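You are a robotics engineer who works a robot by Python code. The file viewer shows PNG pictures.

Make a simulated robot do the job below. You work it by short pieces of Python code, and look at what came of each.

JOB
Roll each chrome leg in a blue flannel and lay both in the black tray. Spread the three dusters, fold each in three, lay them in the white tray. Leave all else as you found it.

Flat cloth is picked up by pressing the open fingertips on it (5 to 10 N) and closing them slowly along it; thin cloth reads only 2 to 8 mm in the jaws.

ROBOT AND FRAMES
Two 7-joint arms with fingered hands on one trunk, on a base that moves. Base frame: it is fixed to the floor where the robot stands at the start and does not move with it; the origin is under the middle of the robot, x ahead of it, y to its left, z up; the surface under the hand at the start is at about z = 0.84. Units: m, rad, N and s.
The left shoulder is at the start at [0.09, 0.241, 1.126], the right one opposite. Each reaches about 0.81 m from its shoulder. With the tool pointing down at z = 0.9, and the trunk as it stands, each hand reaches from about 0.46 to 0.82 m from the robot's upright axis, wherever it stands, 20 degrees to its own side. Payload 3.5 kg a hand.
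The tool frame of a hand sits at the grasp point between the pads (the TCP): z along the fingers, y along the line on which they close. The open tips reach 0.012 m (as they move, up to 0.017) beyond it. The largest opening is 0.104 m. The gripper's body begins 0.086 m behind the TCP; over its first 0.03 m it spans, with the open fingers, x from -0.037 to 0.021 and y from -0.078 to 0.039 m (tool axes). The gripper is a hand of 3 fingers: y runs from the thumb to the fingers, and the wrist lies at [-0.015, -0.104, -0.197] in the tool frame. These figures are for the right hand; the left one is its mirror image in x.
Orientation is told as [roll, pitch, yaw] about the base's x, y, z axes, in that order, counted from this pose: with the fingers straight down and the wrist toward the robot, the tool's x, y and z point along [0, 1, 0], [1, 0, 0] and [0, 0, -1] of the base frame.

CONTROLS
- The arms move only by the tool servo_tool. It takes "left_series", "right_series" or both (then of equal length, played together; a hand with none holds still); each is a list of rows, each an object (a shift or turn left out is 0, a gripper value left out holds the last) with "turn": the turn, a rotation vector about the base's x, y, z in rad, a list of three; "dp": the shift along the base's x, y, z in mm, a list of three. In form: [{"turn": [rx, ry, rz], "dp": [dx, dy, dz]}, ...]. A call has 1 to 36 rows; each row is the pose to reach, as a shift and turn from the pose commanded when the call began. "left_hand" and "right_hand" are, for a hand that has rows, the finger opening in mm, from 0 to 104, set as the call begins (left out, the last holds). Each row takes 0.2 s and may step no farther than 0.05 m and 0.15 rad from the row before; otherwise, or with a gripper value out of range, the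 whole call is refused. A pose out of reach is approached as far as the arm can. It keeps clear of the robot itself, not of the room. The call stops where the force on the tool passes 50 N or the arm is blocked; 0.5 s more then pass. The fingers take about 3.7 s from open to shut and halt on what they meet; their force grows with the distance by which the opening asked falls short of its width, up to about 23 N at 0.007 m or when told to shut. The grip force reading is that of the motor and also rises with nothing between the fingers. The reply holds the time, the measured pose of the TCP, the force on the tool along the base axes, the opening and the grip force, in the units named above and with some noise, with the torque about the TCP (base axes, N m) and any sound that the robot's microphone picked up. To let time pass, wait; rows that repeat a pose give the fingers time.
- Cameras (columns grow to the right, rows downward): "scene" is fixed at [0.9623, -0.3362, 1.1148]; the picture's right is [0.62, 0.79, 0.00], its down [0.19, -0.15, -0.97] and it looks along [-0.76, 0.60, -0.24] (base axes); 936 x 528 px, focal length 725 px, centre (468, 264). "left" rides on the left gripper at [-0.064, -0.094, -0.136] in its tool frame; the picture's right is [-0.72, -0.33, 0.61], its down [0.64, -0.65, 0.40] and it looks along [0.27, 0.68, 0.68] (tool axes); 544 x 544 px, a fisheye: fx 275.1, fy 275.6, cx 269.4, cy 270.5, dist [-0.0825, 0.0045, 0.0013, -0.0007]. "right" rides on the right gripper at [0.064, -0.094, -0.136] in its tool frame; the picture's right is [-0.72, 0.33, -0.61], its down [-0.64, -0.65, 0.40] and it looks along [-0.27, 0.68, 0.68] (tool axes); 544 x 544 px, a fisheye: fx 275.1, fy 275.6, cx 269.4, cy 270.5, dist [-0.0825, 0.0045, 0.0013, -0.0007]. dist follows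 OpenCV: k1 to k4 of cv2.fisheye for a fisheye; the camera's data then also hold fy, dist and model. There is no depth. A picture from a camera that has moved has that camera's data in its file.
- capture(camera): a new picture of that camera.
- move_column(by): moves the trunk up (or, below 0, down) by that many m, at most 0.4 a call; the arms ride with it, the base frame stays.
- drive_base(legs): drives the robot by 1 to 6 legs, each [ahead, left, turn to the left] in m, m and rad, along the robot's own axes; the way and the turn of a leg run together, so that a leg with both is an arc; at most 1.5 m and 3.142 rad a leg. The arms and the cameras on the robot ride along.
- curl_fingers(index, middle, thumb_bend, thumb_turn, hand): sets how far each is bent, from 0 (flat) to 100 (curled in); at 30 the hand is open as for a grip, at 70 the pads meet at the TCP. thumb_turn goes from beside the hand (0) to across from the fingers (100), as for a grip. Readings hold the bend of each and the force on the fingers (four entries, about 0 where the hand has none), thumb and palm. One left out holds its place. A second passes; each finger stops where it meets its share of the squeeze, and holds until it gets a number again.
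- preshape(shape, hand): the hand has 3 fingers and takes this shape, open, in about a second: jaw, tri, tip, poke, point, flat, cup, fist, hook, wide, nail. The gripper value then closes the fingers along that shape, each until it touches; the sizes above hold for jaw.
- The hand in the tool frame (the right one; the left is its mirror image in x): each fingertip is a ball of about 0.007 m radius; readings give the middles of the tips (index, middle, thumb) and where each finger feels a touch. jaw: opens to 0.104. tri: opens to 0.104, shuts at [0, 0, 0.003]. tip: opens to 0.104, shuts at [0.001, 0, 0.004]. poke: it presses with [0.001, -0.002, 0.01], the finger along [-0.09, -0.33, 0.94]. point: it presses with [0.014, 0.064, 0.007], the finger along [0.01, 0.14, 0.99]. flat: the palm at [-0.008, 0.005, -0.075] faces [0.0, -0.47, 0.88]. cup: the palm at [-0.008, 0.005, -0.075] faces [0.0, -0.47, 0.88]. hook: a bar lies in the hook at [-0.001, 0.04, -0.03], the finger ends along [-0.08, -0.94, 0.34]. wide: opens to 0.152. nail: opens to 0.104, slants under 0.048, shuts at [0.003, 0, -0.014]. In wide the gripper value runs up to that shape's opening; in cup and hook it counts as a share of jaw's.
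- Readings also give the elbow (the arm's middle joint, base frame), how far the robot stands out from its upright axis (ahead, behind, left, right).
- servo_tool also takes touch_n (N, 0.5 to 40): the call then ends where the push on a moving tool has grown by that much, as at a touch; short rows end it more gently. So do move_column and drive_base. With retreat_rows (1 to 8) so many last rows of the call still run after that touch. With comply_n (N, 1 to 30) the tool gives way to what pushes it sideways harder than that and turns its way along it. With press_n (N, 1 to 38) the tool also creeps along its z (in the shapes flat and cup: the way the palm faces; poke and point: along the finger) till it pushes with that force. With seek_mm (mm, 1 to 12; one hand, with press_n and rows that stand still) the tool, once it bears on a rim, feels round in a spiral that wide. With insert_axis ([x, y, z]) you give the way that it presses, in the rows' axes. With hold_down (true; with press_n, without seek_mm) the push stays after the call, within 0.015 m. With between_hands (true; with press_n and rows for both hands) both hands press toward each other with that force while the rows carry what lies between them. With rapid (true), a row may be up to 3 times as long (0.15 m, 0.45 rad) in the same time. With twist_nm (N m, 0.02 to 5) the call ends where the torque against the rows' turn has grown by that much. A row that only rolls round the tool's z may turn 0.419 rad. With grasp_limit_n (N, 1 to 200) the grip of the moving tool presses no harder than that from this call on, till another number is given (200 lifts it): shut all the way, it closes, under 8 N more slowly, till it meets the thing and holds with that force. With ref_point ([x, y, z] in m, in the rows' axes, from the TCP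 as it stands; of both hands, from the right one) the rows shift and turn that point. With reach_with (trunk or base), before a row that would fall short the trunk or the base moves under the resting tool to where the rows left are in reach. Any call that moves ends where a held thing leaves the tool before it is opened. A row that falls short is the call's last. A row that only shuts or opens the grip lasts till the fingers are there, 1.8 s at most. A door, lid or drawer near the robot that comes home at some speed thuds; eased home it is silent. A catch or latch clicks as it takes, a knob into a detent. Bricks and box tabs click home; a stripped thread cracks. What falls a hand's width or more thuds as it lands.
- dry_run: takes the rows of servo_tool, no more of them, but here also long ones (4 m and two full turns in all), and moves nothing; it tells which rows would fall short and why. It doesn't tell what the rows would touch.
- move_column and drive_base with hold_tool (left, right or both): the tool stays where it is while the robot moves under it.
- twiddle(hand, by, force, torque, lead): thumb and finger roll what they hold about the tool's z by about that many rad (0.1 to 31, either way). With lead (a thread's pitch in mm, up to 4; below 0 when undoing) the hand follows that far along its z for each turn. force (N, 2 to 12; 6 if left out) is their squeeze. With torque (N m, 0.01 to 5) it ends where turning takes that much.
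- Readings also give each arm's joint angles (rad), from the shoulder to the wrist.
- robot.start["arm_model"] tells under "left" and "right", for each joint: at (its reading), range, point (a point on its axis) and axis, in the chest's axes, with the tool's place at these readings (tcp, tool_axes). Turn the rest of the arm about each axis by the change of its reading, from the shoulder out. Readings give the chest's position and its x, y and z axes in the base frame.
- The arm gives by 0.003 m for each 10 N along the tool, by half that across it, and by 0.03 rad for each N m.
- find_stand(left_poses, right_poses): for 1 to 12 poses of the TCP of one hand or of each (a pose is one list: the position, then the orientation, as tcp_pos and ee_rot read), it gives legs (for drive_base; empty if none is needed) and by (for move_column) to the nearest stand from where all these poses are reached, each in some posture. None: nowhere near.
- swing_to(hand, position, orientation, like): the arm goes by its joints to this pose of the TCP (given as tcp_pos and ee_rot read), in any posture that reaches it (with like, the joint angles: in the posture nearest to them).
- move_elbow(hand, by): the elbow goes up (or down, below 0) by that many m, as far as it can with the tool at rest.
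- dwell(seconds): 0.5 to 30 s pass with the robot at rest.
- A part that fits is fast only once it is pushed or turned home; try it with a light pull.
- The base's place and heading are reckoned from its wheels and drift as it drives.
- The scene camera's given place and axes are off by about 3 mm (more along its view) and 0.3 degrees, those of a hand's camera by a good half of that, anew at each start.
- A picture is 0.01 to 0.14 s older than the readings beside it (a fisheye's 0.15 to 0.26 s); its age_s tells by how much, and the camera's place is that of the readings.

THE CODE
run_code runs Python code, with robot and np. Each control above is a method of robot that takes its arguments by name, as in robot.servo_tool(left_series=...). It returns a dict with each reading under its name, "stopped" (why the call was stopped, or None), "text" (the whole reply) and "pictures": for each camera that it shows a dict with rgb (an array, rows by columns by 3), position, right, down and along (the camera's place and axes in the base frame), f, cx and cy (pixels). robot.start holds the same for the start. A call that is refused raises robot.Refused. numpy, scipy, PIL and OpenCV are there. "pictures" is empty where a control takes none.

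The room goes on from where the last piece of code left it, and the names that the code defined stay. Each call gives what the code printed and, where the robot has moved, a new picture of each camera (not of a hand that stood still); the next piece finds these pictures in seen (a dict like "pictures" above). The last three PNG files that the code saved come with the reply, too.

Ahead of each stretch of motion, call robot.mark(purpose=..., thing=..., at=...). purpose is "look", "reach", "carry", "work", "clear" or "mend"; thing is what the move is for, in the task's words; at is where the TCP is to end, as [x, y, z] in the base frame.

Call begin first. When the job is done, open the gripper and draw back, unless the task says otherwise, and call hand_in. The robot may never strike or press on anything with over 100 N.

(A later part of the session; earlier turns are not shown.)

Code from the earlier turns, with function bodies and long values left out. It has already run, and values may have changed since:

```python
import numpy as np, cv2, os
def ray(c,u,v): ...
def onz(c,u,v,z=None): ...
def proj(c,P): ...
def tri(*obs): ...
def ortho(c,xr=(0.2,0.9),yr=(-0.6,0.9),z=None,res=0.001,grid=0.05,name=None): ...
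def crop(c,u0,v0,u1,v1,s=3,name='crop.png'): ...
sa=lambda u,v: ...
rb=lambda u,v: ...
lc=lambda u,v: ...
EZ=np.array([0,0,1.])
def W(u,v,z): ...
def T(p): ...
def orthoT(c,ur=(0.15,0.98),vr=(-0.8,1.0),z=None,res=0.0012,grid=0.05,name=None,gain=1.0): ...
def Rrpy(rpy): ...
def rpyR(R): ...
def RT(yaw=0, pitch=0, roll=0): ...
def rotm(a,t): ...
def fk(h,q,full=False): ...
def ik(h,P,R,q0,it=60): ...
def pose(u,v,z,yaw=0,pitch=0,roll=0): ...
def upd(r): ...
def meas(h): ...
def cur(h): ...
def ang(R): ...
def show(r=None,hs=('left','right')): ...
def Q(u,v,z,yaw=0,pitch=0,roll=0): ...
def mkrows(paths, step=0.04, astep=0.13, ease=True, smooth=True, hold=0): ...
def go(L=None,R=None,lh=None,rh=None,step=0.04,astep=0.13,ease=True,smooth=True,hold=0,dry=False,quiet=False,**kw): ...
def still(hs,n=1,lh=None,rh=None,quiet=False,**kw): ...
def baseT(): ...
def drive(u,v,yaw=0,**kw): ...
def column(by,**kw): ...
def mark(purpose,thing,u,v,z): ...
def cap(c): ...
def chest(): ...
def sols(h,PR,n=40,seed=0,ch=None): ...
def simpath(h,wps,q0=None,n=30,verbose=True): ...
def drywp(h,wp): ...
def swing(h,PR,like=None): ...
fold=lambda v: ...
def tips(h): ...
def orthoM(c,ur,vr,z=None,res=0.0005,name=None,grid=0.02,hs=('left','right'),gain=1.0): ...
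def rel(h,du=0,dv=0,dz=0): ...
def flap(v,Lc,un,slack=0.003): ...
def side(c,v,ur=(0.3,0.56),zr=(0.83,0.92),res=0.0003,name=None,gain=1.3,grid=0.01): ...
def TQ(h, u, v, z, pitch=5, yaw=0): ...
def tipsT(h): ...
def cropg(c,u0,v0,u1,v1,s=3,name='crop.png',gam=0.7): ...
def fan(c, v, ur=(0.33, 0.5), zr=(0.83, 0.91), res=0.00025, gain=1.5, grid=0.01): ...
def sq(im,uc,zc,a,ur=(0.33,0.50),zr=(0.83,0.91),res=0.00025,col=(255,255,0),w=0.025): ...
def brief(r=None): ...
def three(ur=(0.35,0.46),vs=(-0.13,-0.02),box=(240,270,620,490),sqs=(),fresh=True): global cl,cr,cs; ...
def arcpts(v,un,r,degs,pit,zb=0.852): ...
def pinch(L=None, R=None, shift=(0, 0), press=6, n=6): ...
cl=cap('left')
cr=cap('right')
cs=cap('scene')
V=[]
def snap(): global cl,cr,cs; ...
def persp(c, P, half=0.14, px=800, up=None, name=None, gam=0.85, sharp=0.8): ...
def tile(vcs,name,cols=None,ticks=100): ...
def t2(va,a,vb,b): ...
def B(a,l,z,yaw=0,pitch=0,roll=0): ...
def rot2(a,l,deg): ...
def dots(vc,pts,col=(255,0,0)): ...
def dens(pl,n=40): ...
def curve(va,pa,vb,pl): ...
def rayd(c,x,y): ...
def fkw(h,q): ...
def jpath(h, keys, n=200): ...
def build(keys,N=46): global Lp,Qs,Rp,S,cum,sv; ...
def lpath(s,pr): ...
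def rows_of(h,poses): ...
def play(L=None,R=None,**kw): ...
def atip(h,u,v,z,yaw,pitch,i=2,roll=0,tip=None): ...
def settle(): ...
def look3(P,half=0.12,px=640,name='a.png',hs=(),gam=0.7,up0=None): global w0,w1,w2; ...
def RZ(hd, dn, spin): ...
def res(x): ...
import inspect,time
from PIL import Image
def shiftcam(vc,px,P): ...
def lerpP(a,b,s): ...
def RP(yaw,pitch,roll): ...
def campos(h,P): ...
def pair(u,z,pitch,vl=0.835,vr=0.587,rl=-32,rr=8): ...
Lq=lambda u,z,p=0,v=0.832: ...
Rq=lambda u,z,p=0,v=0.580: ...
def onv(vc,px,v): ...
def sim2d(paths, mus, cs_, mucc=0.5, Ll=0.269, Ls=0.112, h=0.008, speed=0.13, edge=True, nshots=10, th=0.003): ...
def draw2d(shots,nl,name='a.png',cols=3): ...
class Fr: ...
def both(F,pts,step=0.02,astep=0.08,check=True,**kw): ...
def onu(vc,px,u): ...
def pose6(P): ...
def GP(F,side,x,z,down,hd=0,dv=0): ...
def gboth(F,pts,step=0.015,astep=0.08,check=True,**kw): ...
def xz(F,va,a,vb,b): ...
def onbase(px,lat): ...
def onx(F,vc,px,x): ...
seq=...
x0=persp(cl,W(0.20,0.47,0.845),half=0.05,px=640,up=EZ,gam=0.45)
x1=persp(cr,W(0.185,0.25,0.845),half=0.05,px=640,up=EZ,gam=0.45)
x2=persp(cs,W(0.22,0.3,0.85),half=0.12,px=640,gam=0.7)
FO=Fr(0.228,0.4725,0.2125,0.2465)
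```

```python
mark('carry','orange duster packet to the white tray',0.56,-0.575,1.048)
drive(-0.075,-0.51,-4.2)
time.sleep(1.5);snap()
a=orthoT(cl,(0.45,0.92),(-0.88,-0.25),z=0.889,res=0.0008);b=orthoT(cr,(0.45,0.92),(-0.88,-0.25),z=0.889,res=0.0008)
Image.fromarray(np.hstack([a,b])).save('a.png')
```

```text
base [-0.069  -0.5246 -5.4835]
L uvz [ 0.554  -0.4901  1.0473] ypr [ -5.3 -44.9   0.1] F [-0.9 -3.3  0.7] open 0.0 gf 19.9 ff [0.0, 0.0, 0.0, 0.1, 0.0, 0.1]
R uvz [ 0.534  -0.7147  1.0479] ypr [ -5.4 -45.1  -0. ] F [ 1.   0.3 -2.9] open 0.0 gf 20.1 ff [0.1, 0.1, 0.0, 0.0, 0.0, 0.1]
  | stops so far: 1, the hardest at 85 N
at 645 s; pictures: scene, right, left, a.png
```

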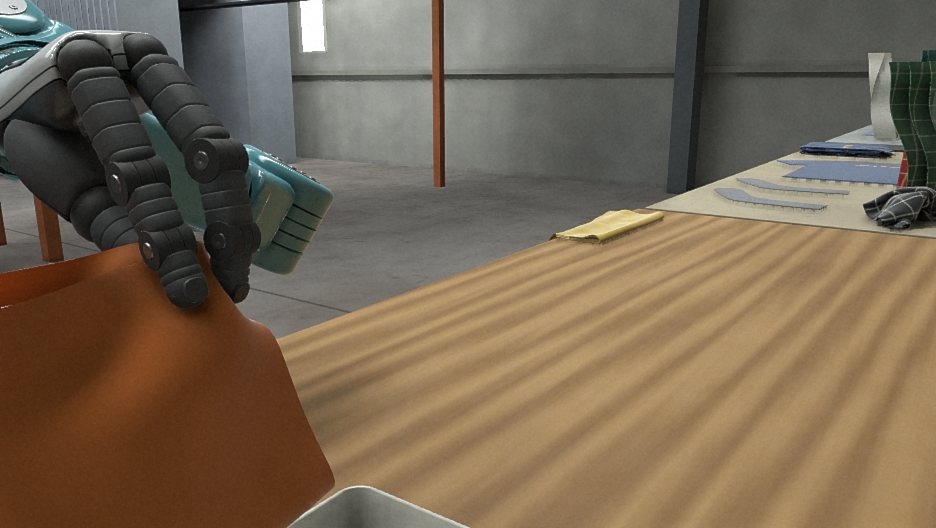

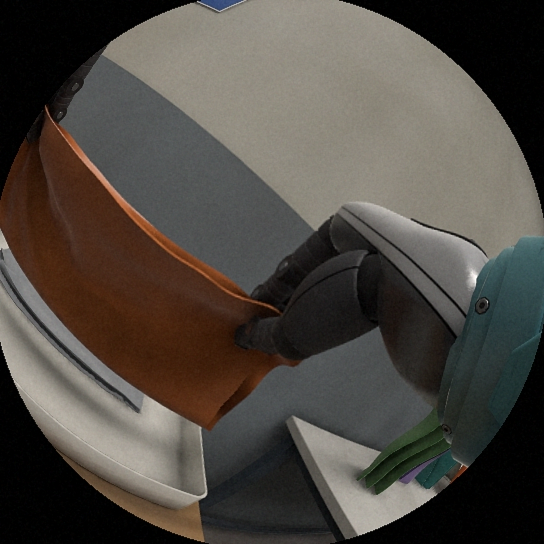

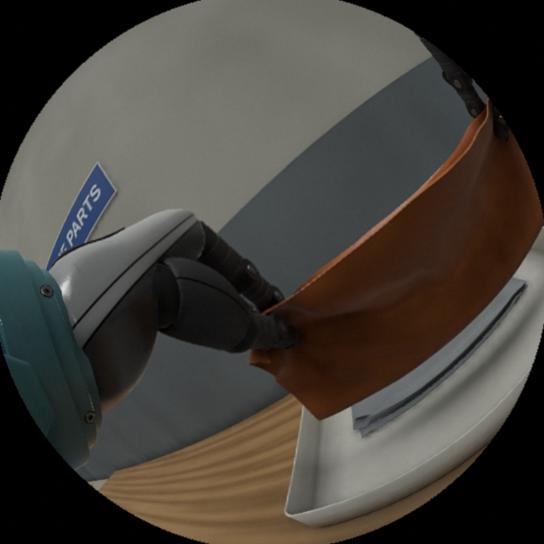

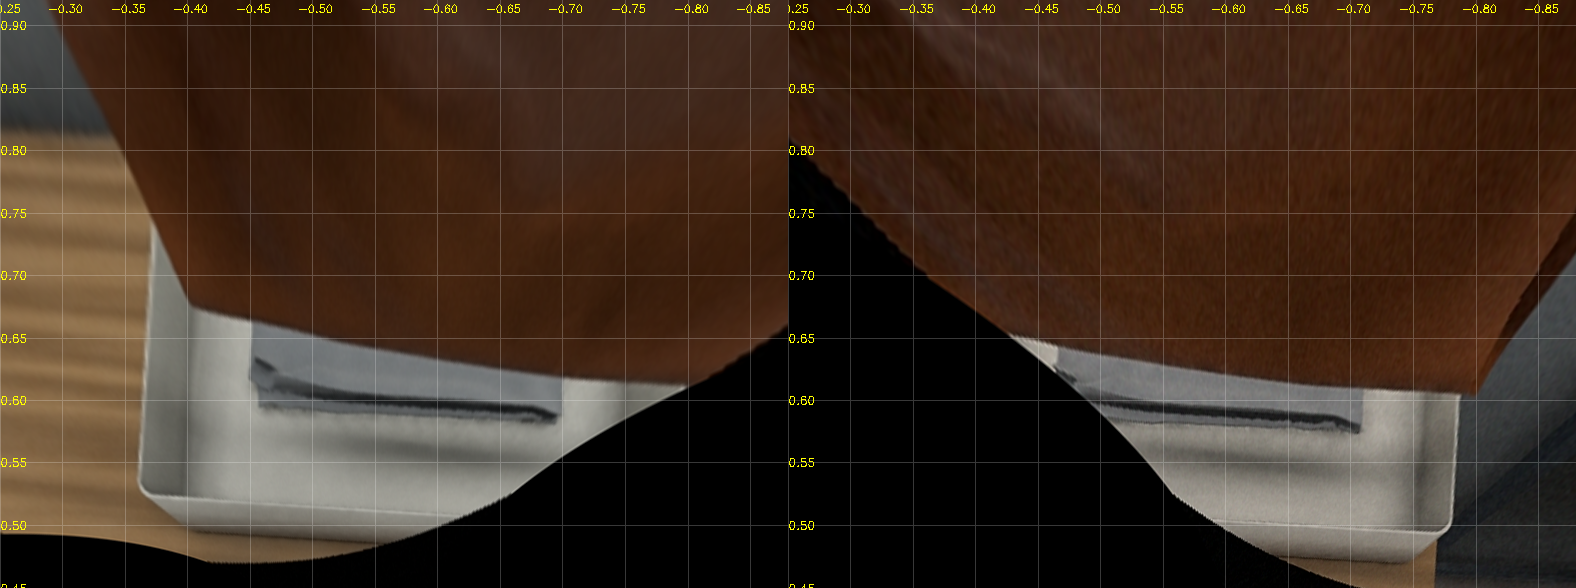

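```python
FT=Fr(0.517,-0.458,0.500,-0.6835)
mark('carry','orange duster packet into the white tray',0.617,-0.579,0.868)
r=both(FT,[(0.13,0.195,-48),(0.195,0.165,-52),(0.215,0.135,-52),(0.21,0.118,-50),(0.187,0.093,-45),(0.148,0.058,-35),(0.12,0.034,-27),(0.109,0.025,-24)],step=0.016,astep=0.08)
time.sleep(1);snap()
w0=persp(cl,W(0.65,-0.56,0.855),half=0.15,px=900,up=EZ,gam=0.8);w1=persp(cr,W(0.64,-0.6,0.855),half=0.15,px=900,up=EZ,gam=0.8);tile([w0,w1],'b.png')
```

```text
L uvz [ 0.6254 -0.4662  0.8676] ypr [ -4.4 -23.7   0.1] F [ 0.4 -2.6  2.3] open 0.0 gf 20.2 ff [0.0, 0.0, 0.0, 0.0, 0.0, 0.0]
R uvz [ 0.6091 -0.6919  0.8695] ypr [ -4.3 -24.   -0.2] F [ 2.7 -0.3  1.8] open 0.0 gf 20.0 ff [0.1, 0.0, 0.0, 0.0, 0.1, 0.0]
  | left joints allow a turn about the tool's z of: [0.873, -1.745]
  | right joints allow a turn about the tool's z of: [1.571, -0.873]
  | stops so far: 1, the hardest at 85 N
at 651 s; pictures: scene, right, left, b.png
```

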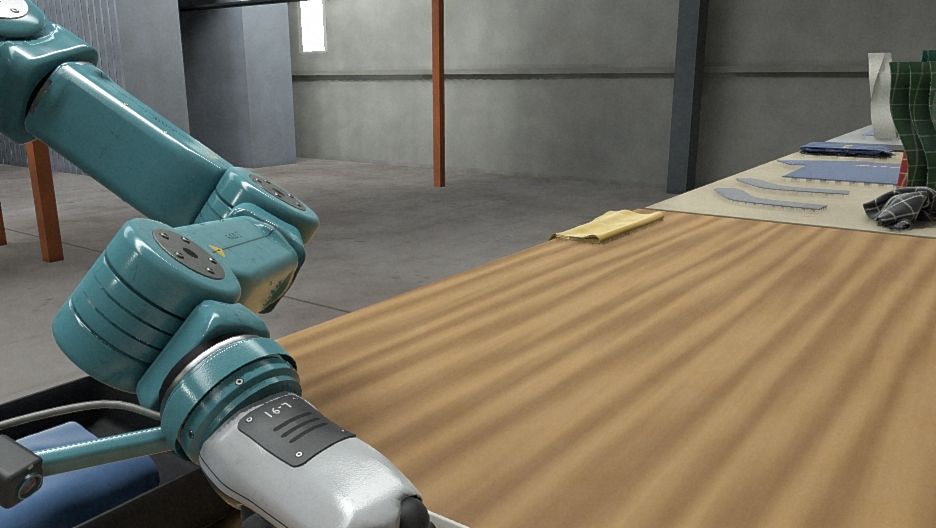

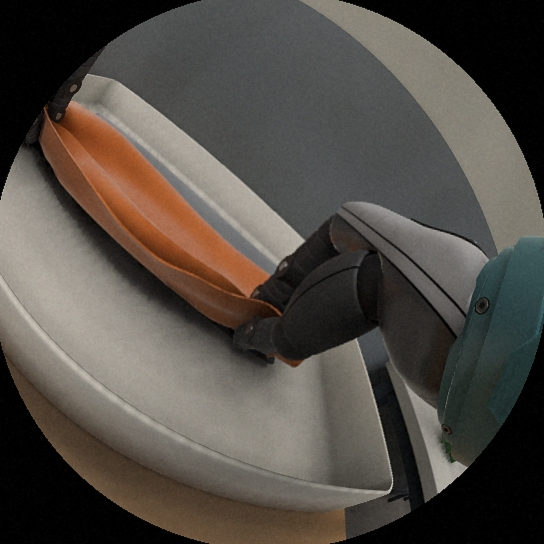

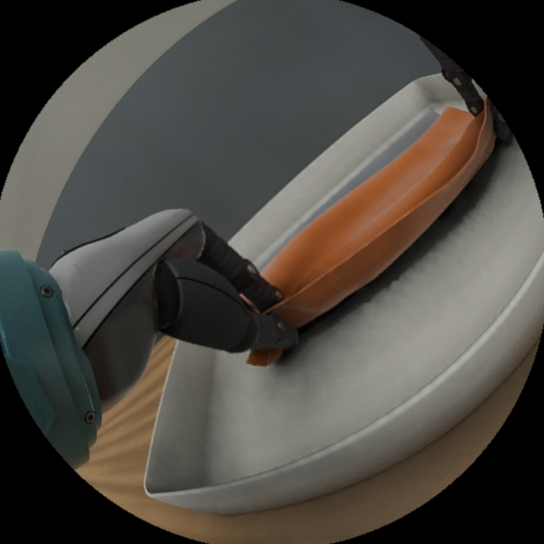

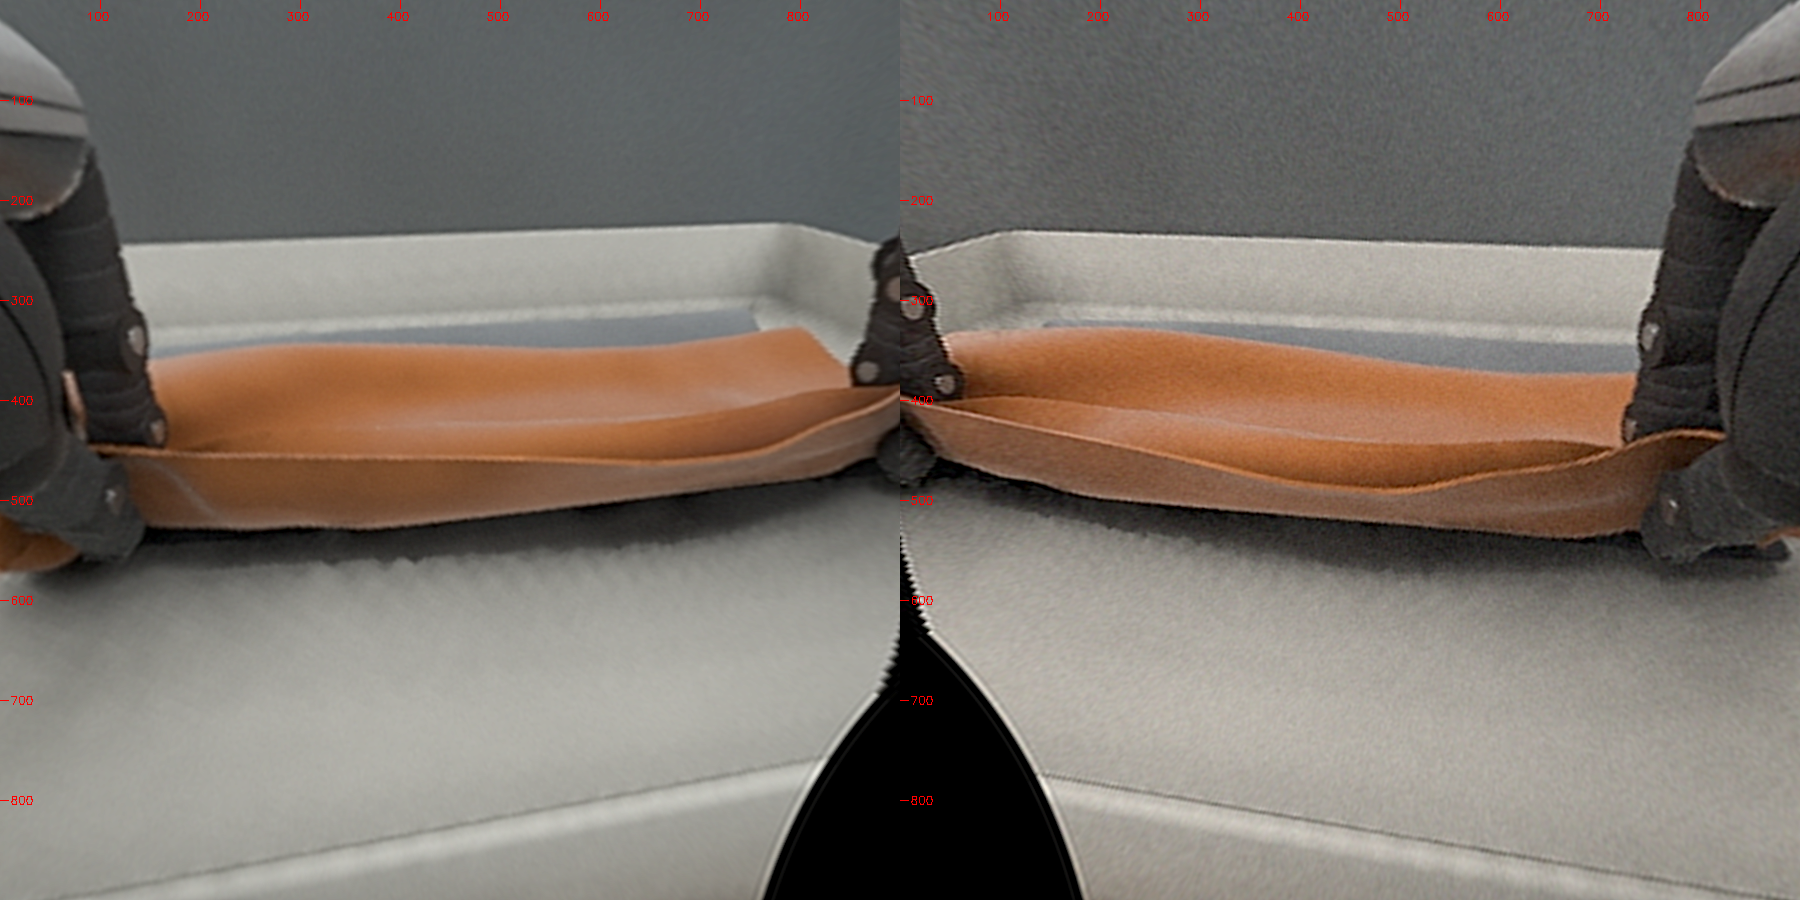

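```python
mark('clear','orange duster packet',0.58,-0.575,1.0)
both(FT,[(0.104,0.031,-23)],lh=34,rh=34,step=0.003,ease=False,hold=3,check=False,quiet=True,grasp_limit_n=200)
r=both(FT,[(0.082,0.035,-19),(0.070,0.065,-16),(0.065,0.12,-15),(0.06,0.16,-15)],step=0.02,astep=0.09,lh=44,rh=44)
time.sleep(1);snap()
a=orthoT(cl,(0.46,0.86),(-0.84,-0.32),z=0.86,res=0.0006);b=orthoT(cr,(0.46,0.86),(-0.84,-0.32),z=0.86,res=0.0006)
Image.fromarray(np.hstack([a,b])).save('a.png')
w0=persp(cl,W(0.66,-0.58,0.855),half=0.2,px=900,up=EZ,gam=0.8);w1=persp(cr,W(0.66,-0.58,0.855),half=0.2,px=900,up=EZ,gam=0.8);tile([w0,w1],'b.png')
```

```text
L uvz [ 0.5766 -0.463   1.0026] ypr [ -4.5 -15.1   0.1] F [ 0.1 -1.3 -0.2] open 0.043 gf 0.1 ff [0.0, 0.0, 0.1, 0.1, 0.0, 0.1]
R uvz [ 0.5601 -0.6882  1.0027] ypr [ -4.4 -15.1   0.1] F [ 0.2 -0.1 -1.4] open 0.0421 gf 0.1 ff [0.0, 0.0, 0.1, 0.0, 0.0, 0.0]
  | left joints allow a turn about the tool's z of: [2.269, -1.92]
  | right joints allow a turn about the tool's z of: [1.92, -2.094]
  | stops so far: 1, the hardest at 85 N
at 654 s; pictures: scene, right, left, a.png, b.png
```

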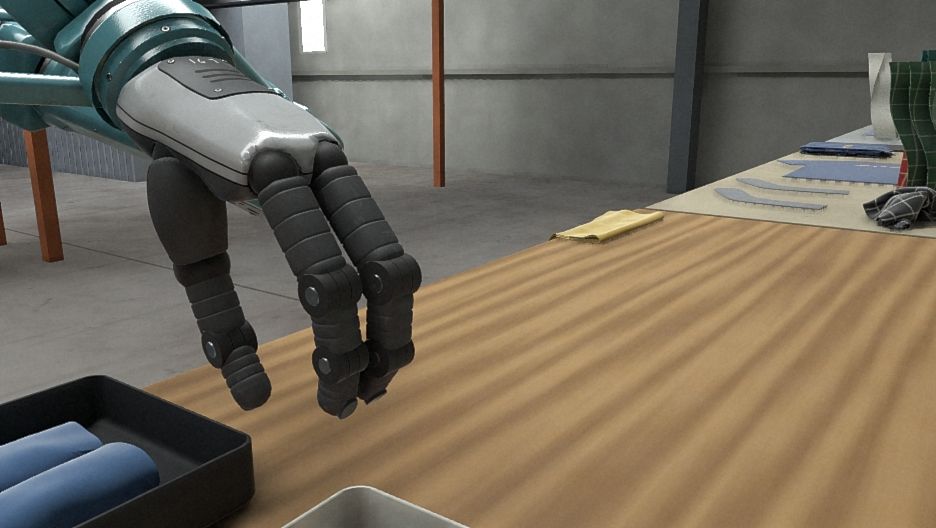

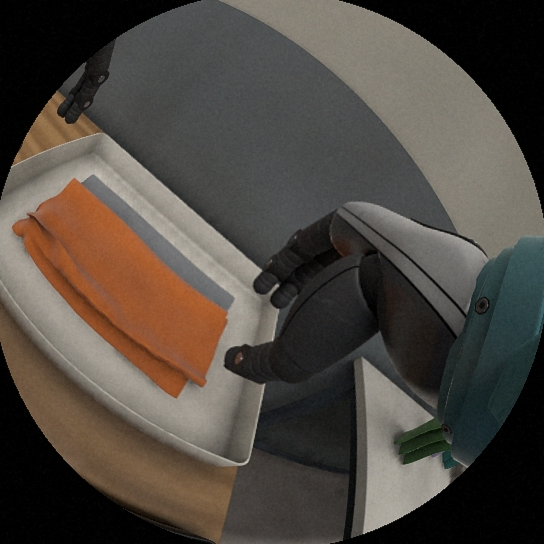

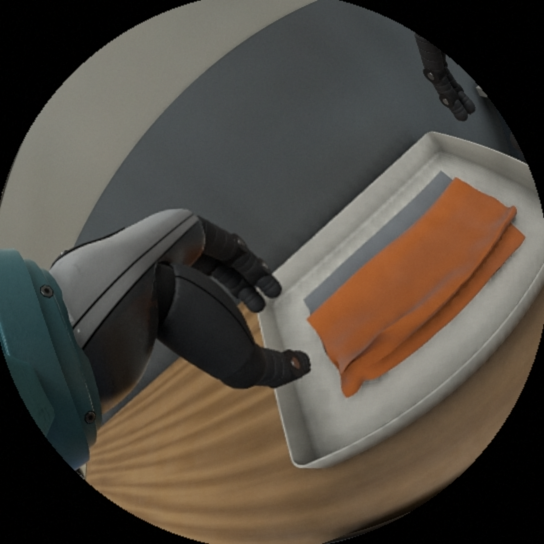

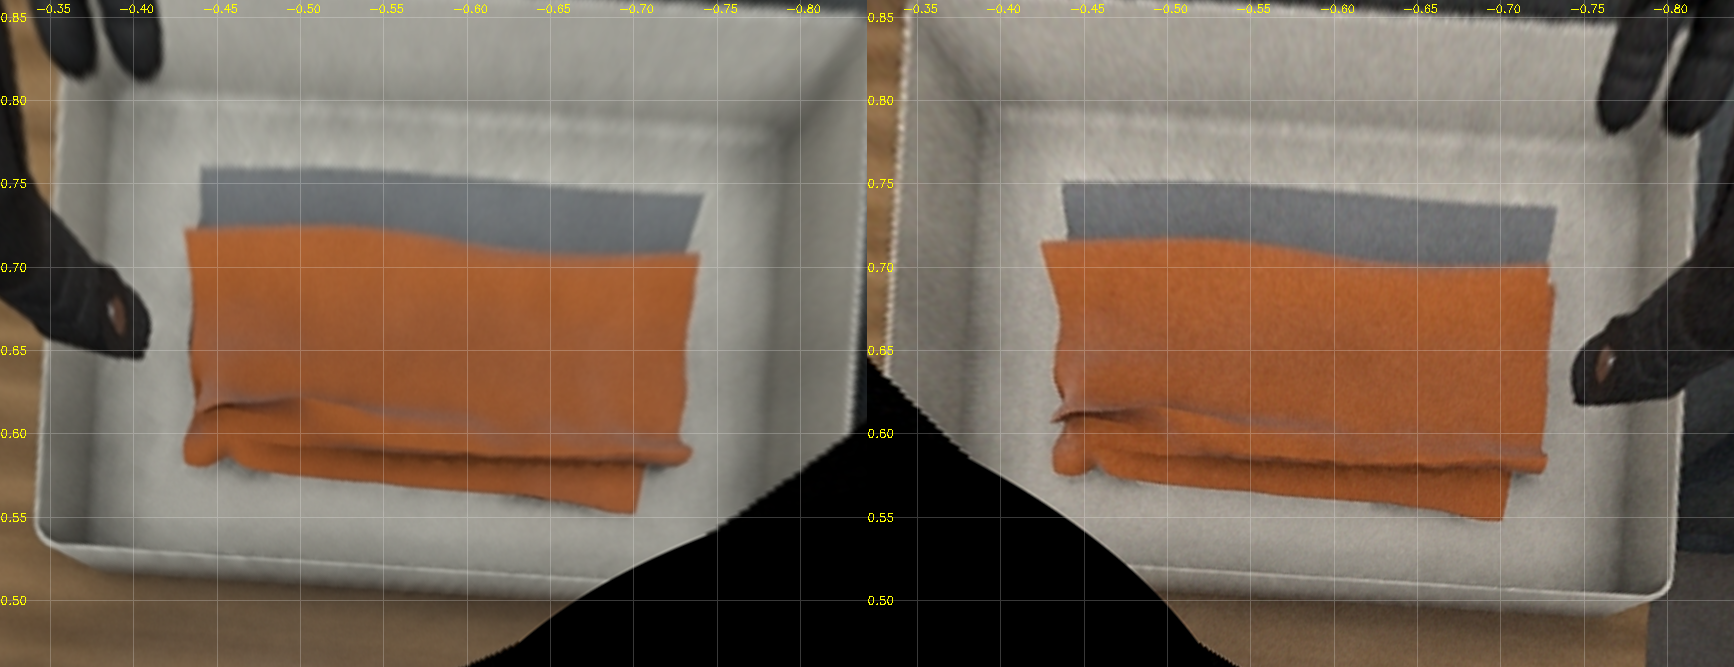

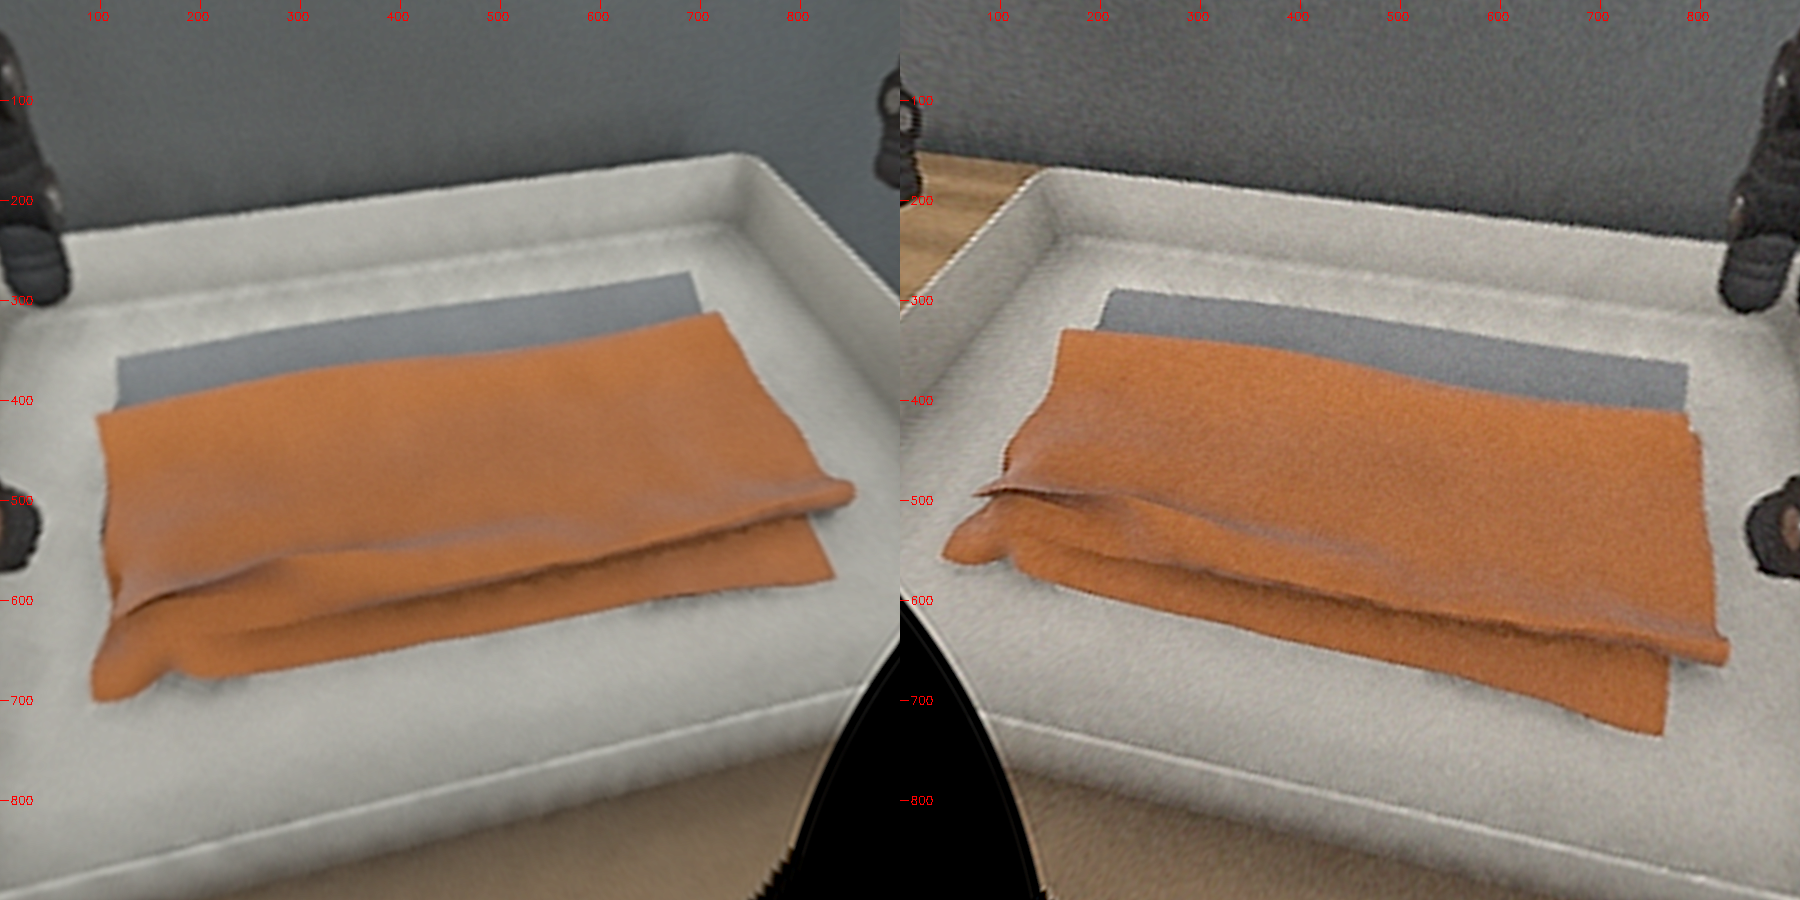

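```python
def rel(F,p):
    return np.round([(p[:2]-F.l)@F.n,p[1],p[2]],4)
for n,a,b in [('bottom R corner',(835,577),(763,735)),('crease R front',(852,500),(828,665)),('crease R top',(845,480),(826,638)),('far R',(718,312),(787,414)),('far L',(98,414),(162,331)),('grey far L',(118,358),(213,290)),('grey far R',(690,272),(788,365)),('ridge L',(113,620),(72,494)),('bottom L',(97,700),(45,557))]:
    p,e=t2(w0,a,w1,b);print(n,rel(FT,p),e)
x0=persp(cl,W(0.60,-0.46,0.86),half=0.06,px=640,up=EZ,gam=0.8,sharp=1.3);x1=persp(cr,W(0.60,-0.46,0.86),half=0.06,px=640,up=EZ,gam=0.8,sharp=1.3)
x2=persp(cl,W(0.59,-0.70,0.86),half=0.06,px=640,up=EZ,gam=0.8,sharp=1.3);x3=persp(cr,W(0.59,-0.70,0.86),half=0.06,px=640,up=EZ,gam=0.8,sharp=1.3)
tile([x0,x1,x2,x3],'a.png',cols=2);print(tipsT('left'),tipsT('right'))
```

```text
bottom R corner [ 0.0532 -0.7027  0.8561] [0.0019, 0.0019]
crease R front [ 0.0801 -0.725   0.864 ] [0.0023, 0.0023]
crease R top [ 0.0862 -0.723   0.8706] [0.002, 0.002]
far R [ 0.1869 -0.7211  0.8784] [0.0022, 0.0022]
far L [ 0.1729 -0.4405  0.8835] [0.0033, 0.0033]
grey far L [ 0.2185 -0.4458  0.8738] [0.0031, 0.0031]
grey far R [ 0.2256 -0.7283  0.8732] [0.0024, 0.0024]
ridge L [ 0.0776 -0.4443  0.8808] [0.0021, 0.0021]
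bottom L [ 0.0619 -0.4315  0.8574] [0.0024, 0.0024]
[[ 0.605  -0.4717  1.0074]
 [ 0.6064 -0.4541  1.0064]
 [ 0.5481 -0.461   0.9911]] [[ 0.5893 -0.684   1.0064]
 [ 0.5887 -0.7019  1.007 ]
 [ 0.532  -0.6864  0.9917]]
at 654 s; pictures: a.png
```

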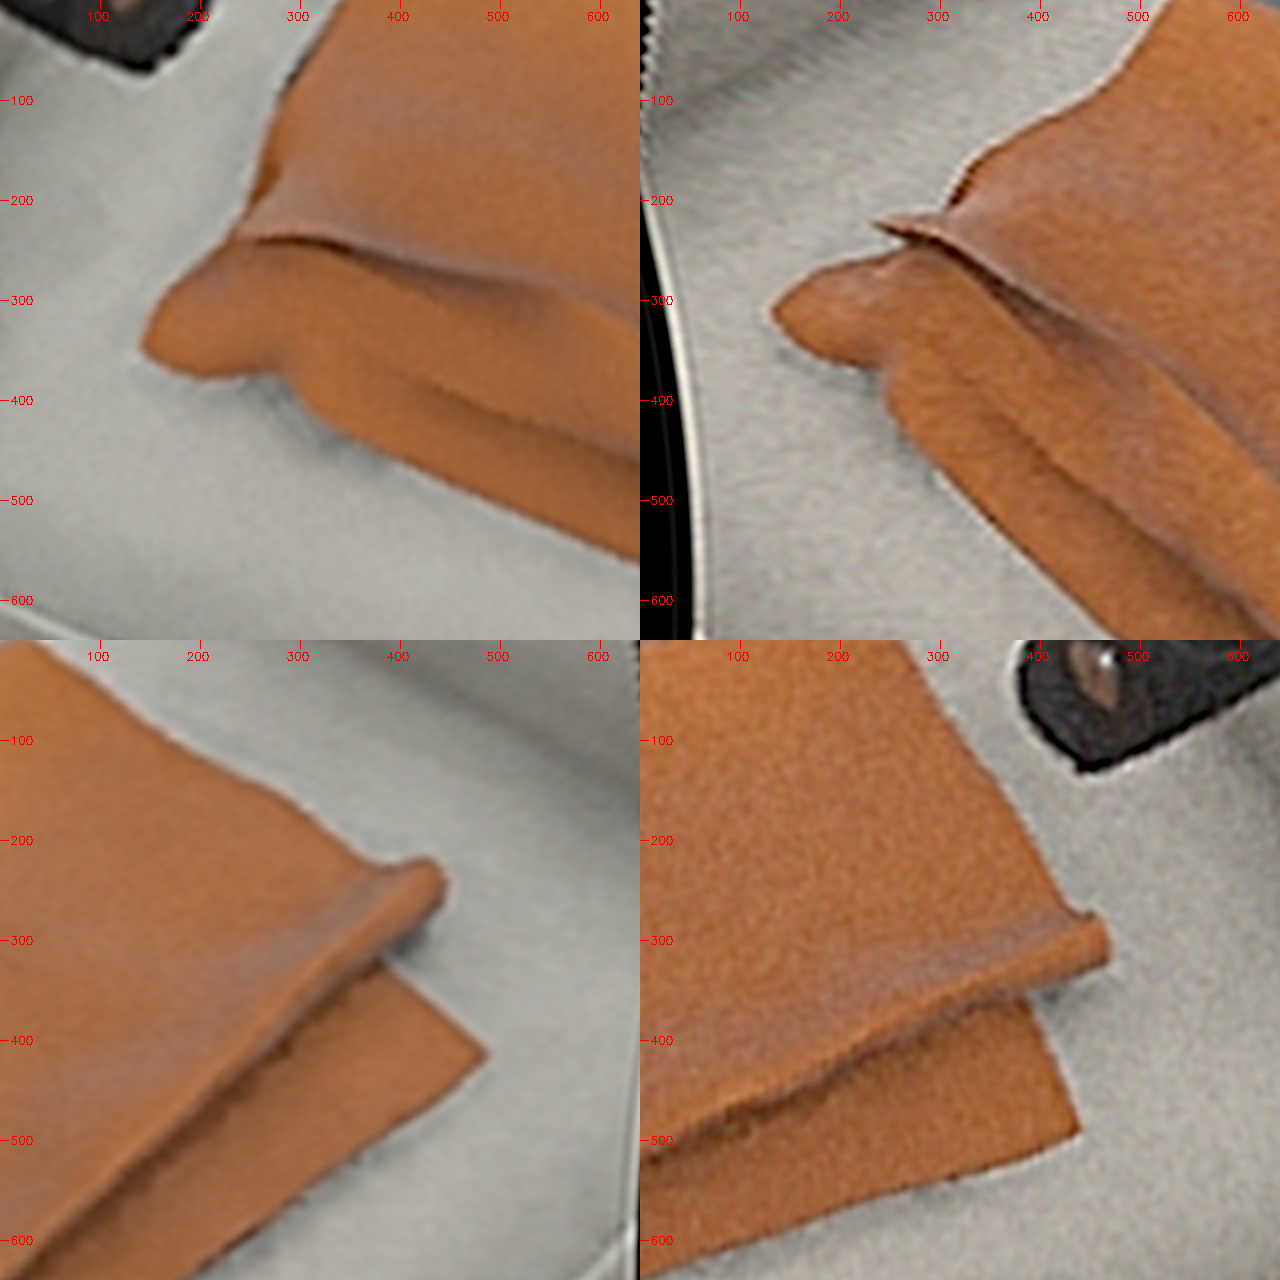

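```python
def thumbP(F,side,x,z,pitch,dv=0):
    h='left' if side=='l' else 'right';a=(F.l if side=='l' else F.r)+x*F.n
    return atip(h,a[0],a[1]+(dv if side=='l' else -dv),z,F.yaw,pitch)
mark('work','smooth the orange packet',0.62,-0.578,0.88)
st=[(0.095,0.92),(0.104,0.885),(0.102,0.8665)]
go(L=[thumbP(FT,'l',x,z+0.001,-25,-0.008) for x,z in st],R=[thumbP(FT,'r',x,z,-25,-0.004) for x,z in st],step=0.02,touch_n=None) if False else None
go(L=[thumbP(FT,'l',x,z+0.001,-25,-0.008) for x,z in st],R=[thumbP(FT,'r',x,z,-25,-0.004) for x,z in st],step=0.018)
print(tipsT('left')[2],tipsT('right')[2])
st=[(0.092,0.8645),(0.076,0.863)]
go(L=[thumbP(FT,'l',x,z+0.001,-25,-0.008) for x,z in st],R=[thumbP(FT,'r',x,z,-25,-0.004) for x,z in st],step=0.005)
snap()
w0=persp(cl,W(0.60,-0.54,0.855),half=0.13,px=900,up=EZ,gam=0.8);w1=persp(cr,W(0.59,-0.62,0.855),half=0.13,px=900,up=EZ,gam=0.8);tile([w0,w1],'b.png')
```

```text
L uvz [ 0.6454 -0.4756  0.8841] ypr [ -4.5 -24.9   0.1] F [-0.6 -2.3  0.1] open 0.043 gf 0.0 ff [0.0, 0.1, 0.1, 0.1, 0.0, 0.0]
R uvz [ 0.6277 -0.6889  0.882 ] ypr [ -4.5 -25.1   0.1] F [ 0.8  0.1 -1. ] open 0.0421 gf 0.0 ff [0.0, 0.0, 0.0, 0.1, 0.1, 0.0]
  | left joints allow a turn about the tool's z of: [0.873, -1.396]
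  | right joints allow a turn about the tool's z of: [1.396, -0.873]
  | stops so far: 1, the hardest at 85 N
[ 0.6192 -0.4737  0.8679] [ 0.602  -0.6872  0.8663]
L uvz [ 0.6188 -0.4727  0.8803] ypr [ -4.5 -24.9   0.1] F [ 0.3 -2.3  0.8] open 0.043 gf 0.1 ff [0.1, 0.0, 0.1, 0.0, 0.1, 0.0]
R uvz [ 0.6014 -0.6873  0.8787] ypr [ -4.5 -25.1   0.1] F [ 0.6  0.1 -2. ] open 0.0421 gf 0.1 ff [0.0, 0.0, 0.0, 0.0, 0.1, 0.1]
  | left joints allow a turn about the tool's z of: [1.047, -1.745]
  | right joints allow a turn about the tool's z of: [1.745, -0.873]
  | stops so far: 1, the hardest at 85 N
at 660 s; pictures: scene, right, left, b.png
```

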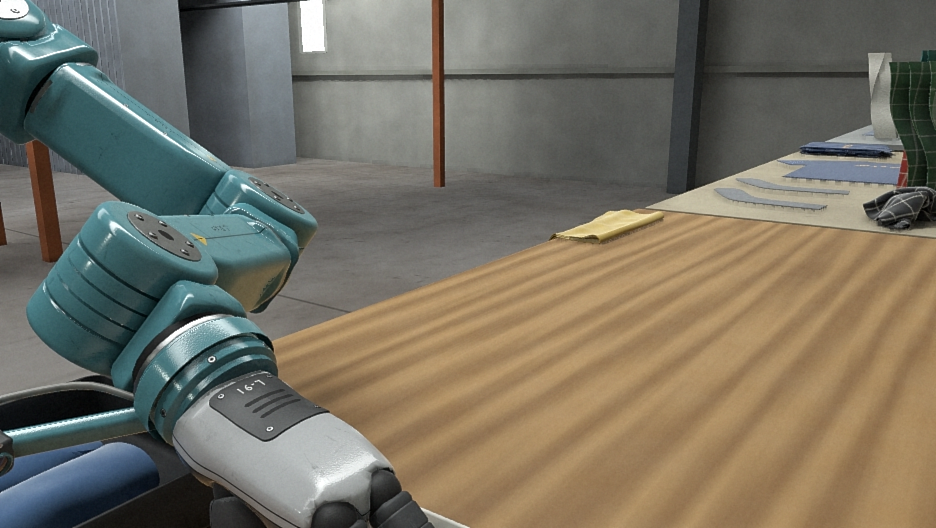

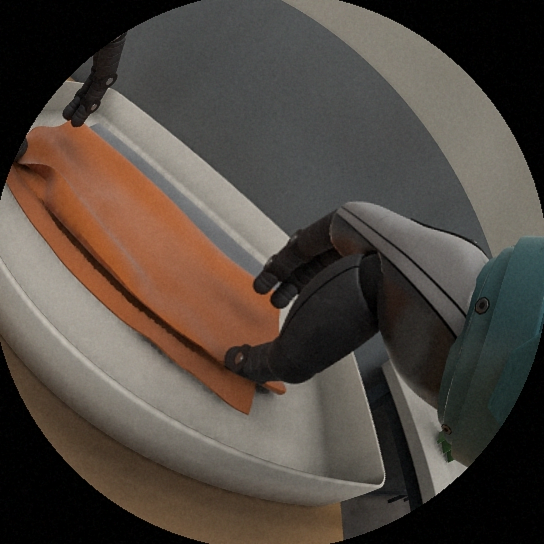

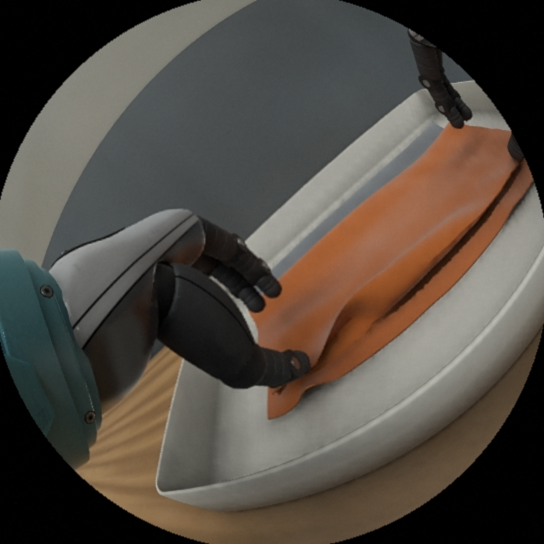

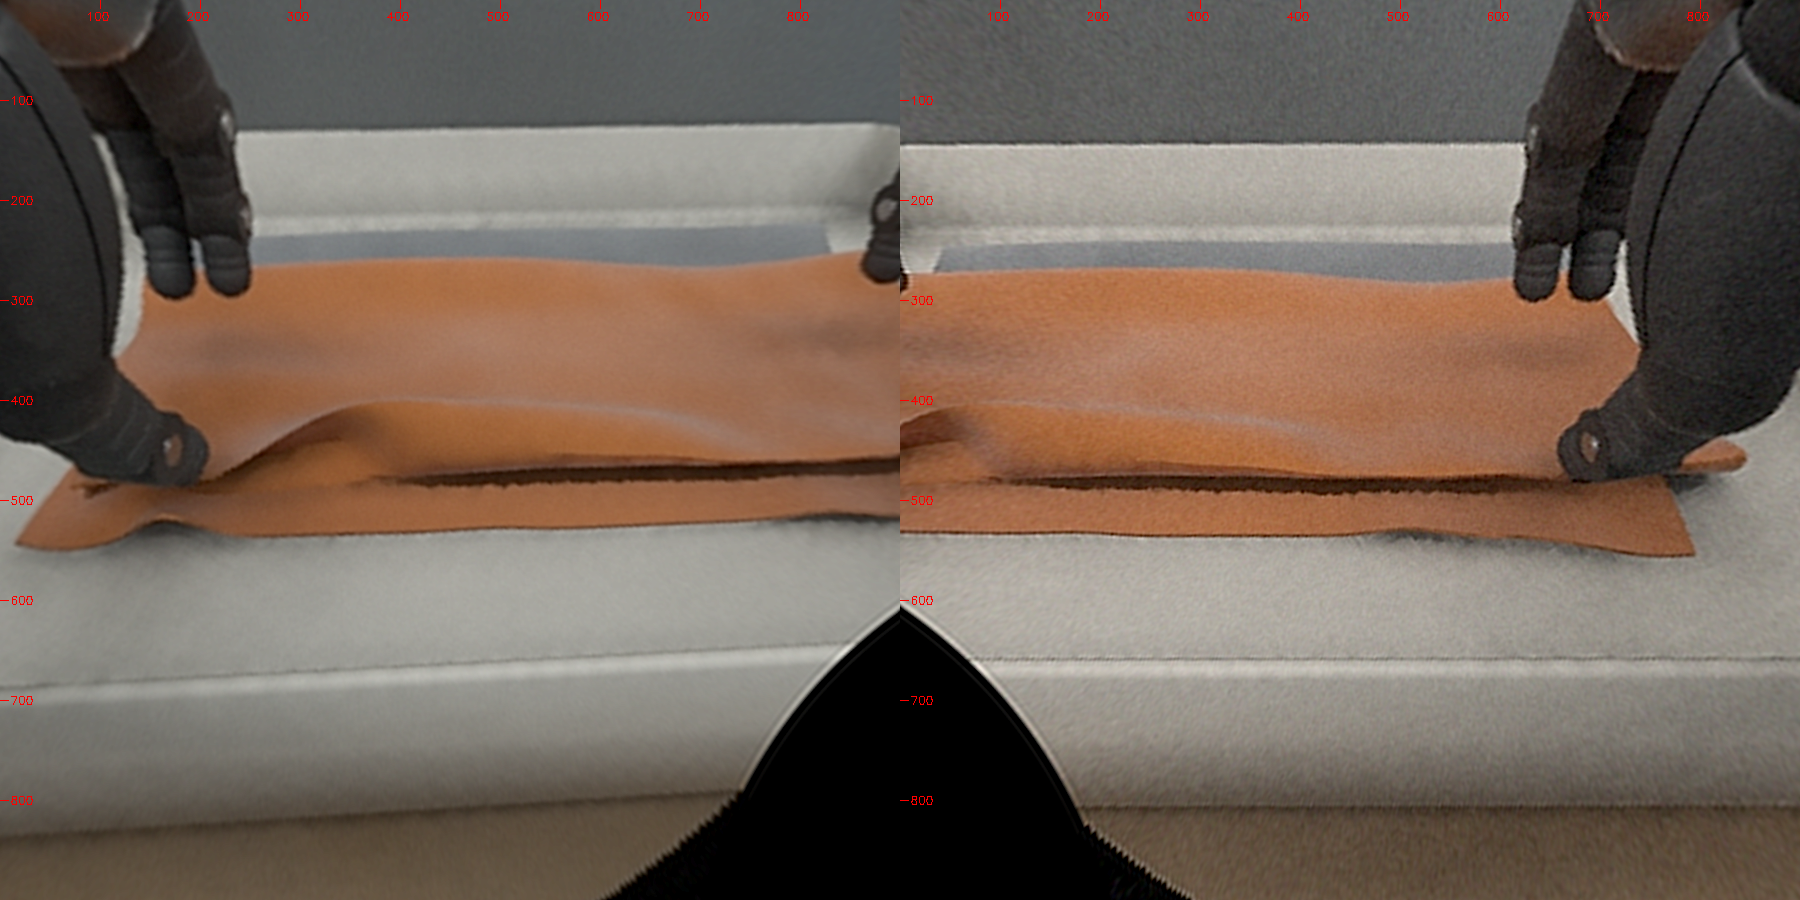

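```python
Vb=V[-2]
ims=[]
for c in (Vb['l'],Vb['r'],cl,cr):
    ims.append(orthoT(c,(0.52,0.74),(-0.77,-0.39),z=0.855,res=0.00042,grid=0.02))
Image.fromarray(np.vstack([np.hstack(ims[:2]),np.hstack(ims[2:])])).save('a.png');print(tipsT('left')[2],tipsT('right')[2])
```

```text
[ 0.5927 -0.4708  0.8641] [ 0.5757 -0.6855  0.863 ]
at 660 s; pictures: a.png
```

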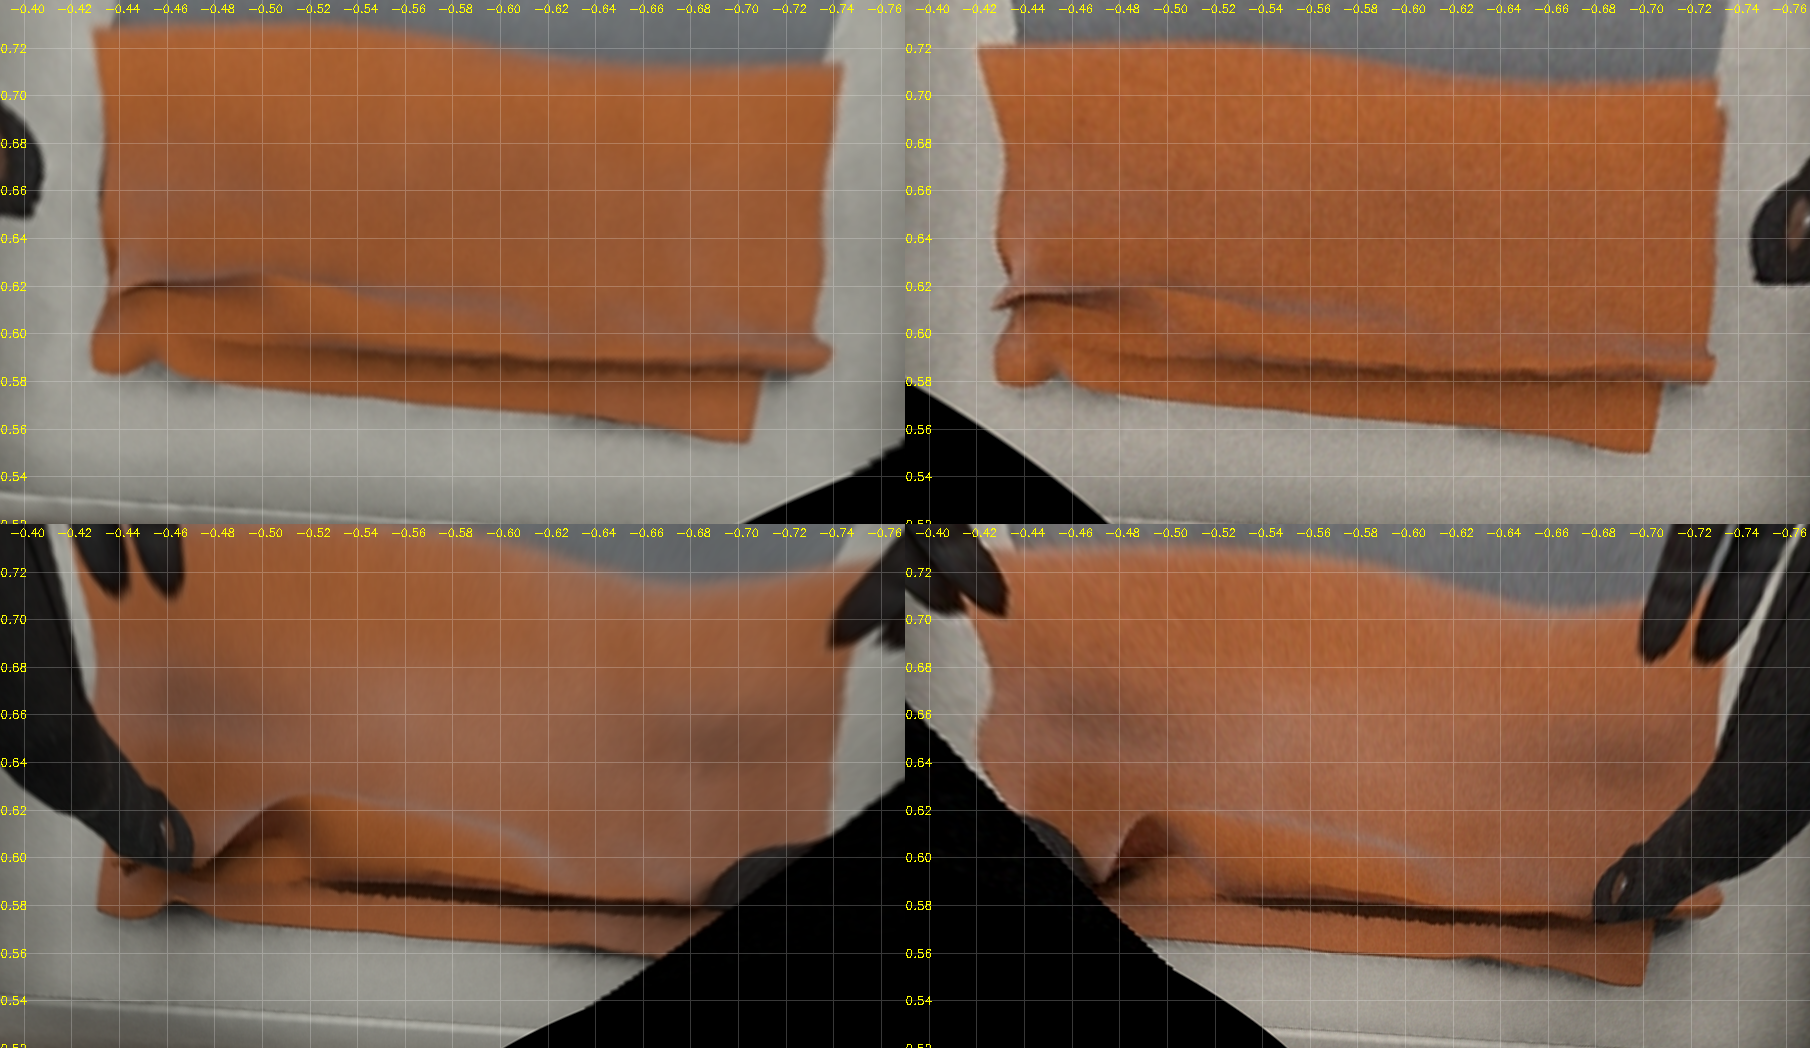

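```python
mark('clear','orange duster packet',0.58,-0.575,1.0)
both(FT,[(0.10,0.07,-22),(0.08,0.125,-17),(0.06,0.16,-15)],step=0.025,astep=0.09,lh=56,rh=56,check=False)
snap();Vor=V[-1]
a=orthoT(cl,(0.46,0.86),(-0.84,-0.32),z=0.86,res=0.0006);b=orthoT(cr,(0.46,0.86),(-0.84,-0.32),z=0.86,res=0.0006)
Image.fromarray(np.hstack([a,b])).save('b.png')
```

```text
L uvz [ 0.5774 -0.4621  1.0035] ypr [ -4.5 -15.3  -0.1] F [ 0.7 -2.   0.2] open 0.054 gf 0.0 ff [0.1, 0.0, 0.0, 0.1, 0.1, 0.0]
R uvz [ 0.5598 -0.6886  1.0029] ypr [ -4.4 -15.1  -0.1] F [ 1.2  0.5 -2. ] open 0.0537 gf 0.0 ff [0.0, 0.0, 0.1, 0.0, 0.0, 0.0]
  | left joints allow a turn about the tool's z of: [2.269, -1.92]
  | right joints allow a turn about the tool's z of: [1.92, -2.094]
  | stops so far: 1, the hardest at 85 N
at 662 s; pictures: scene, right, left, b.png
```

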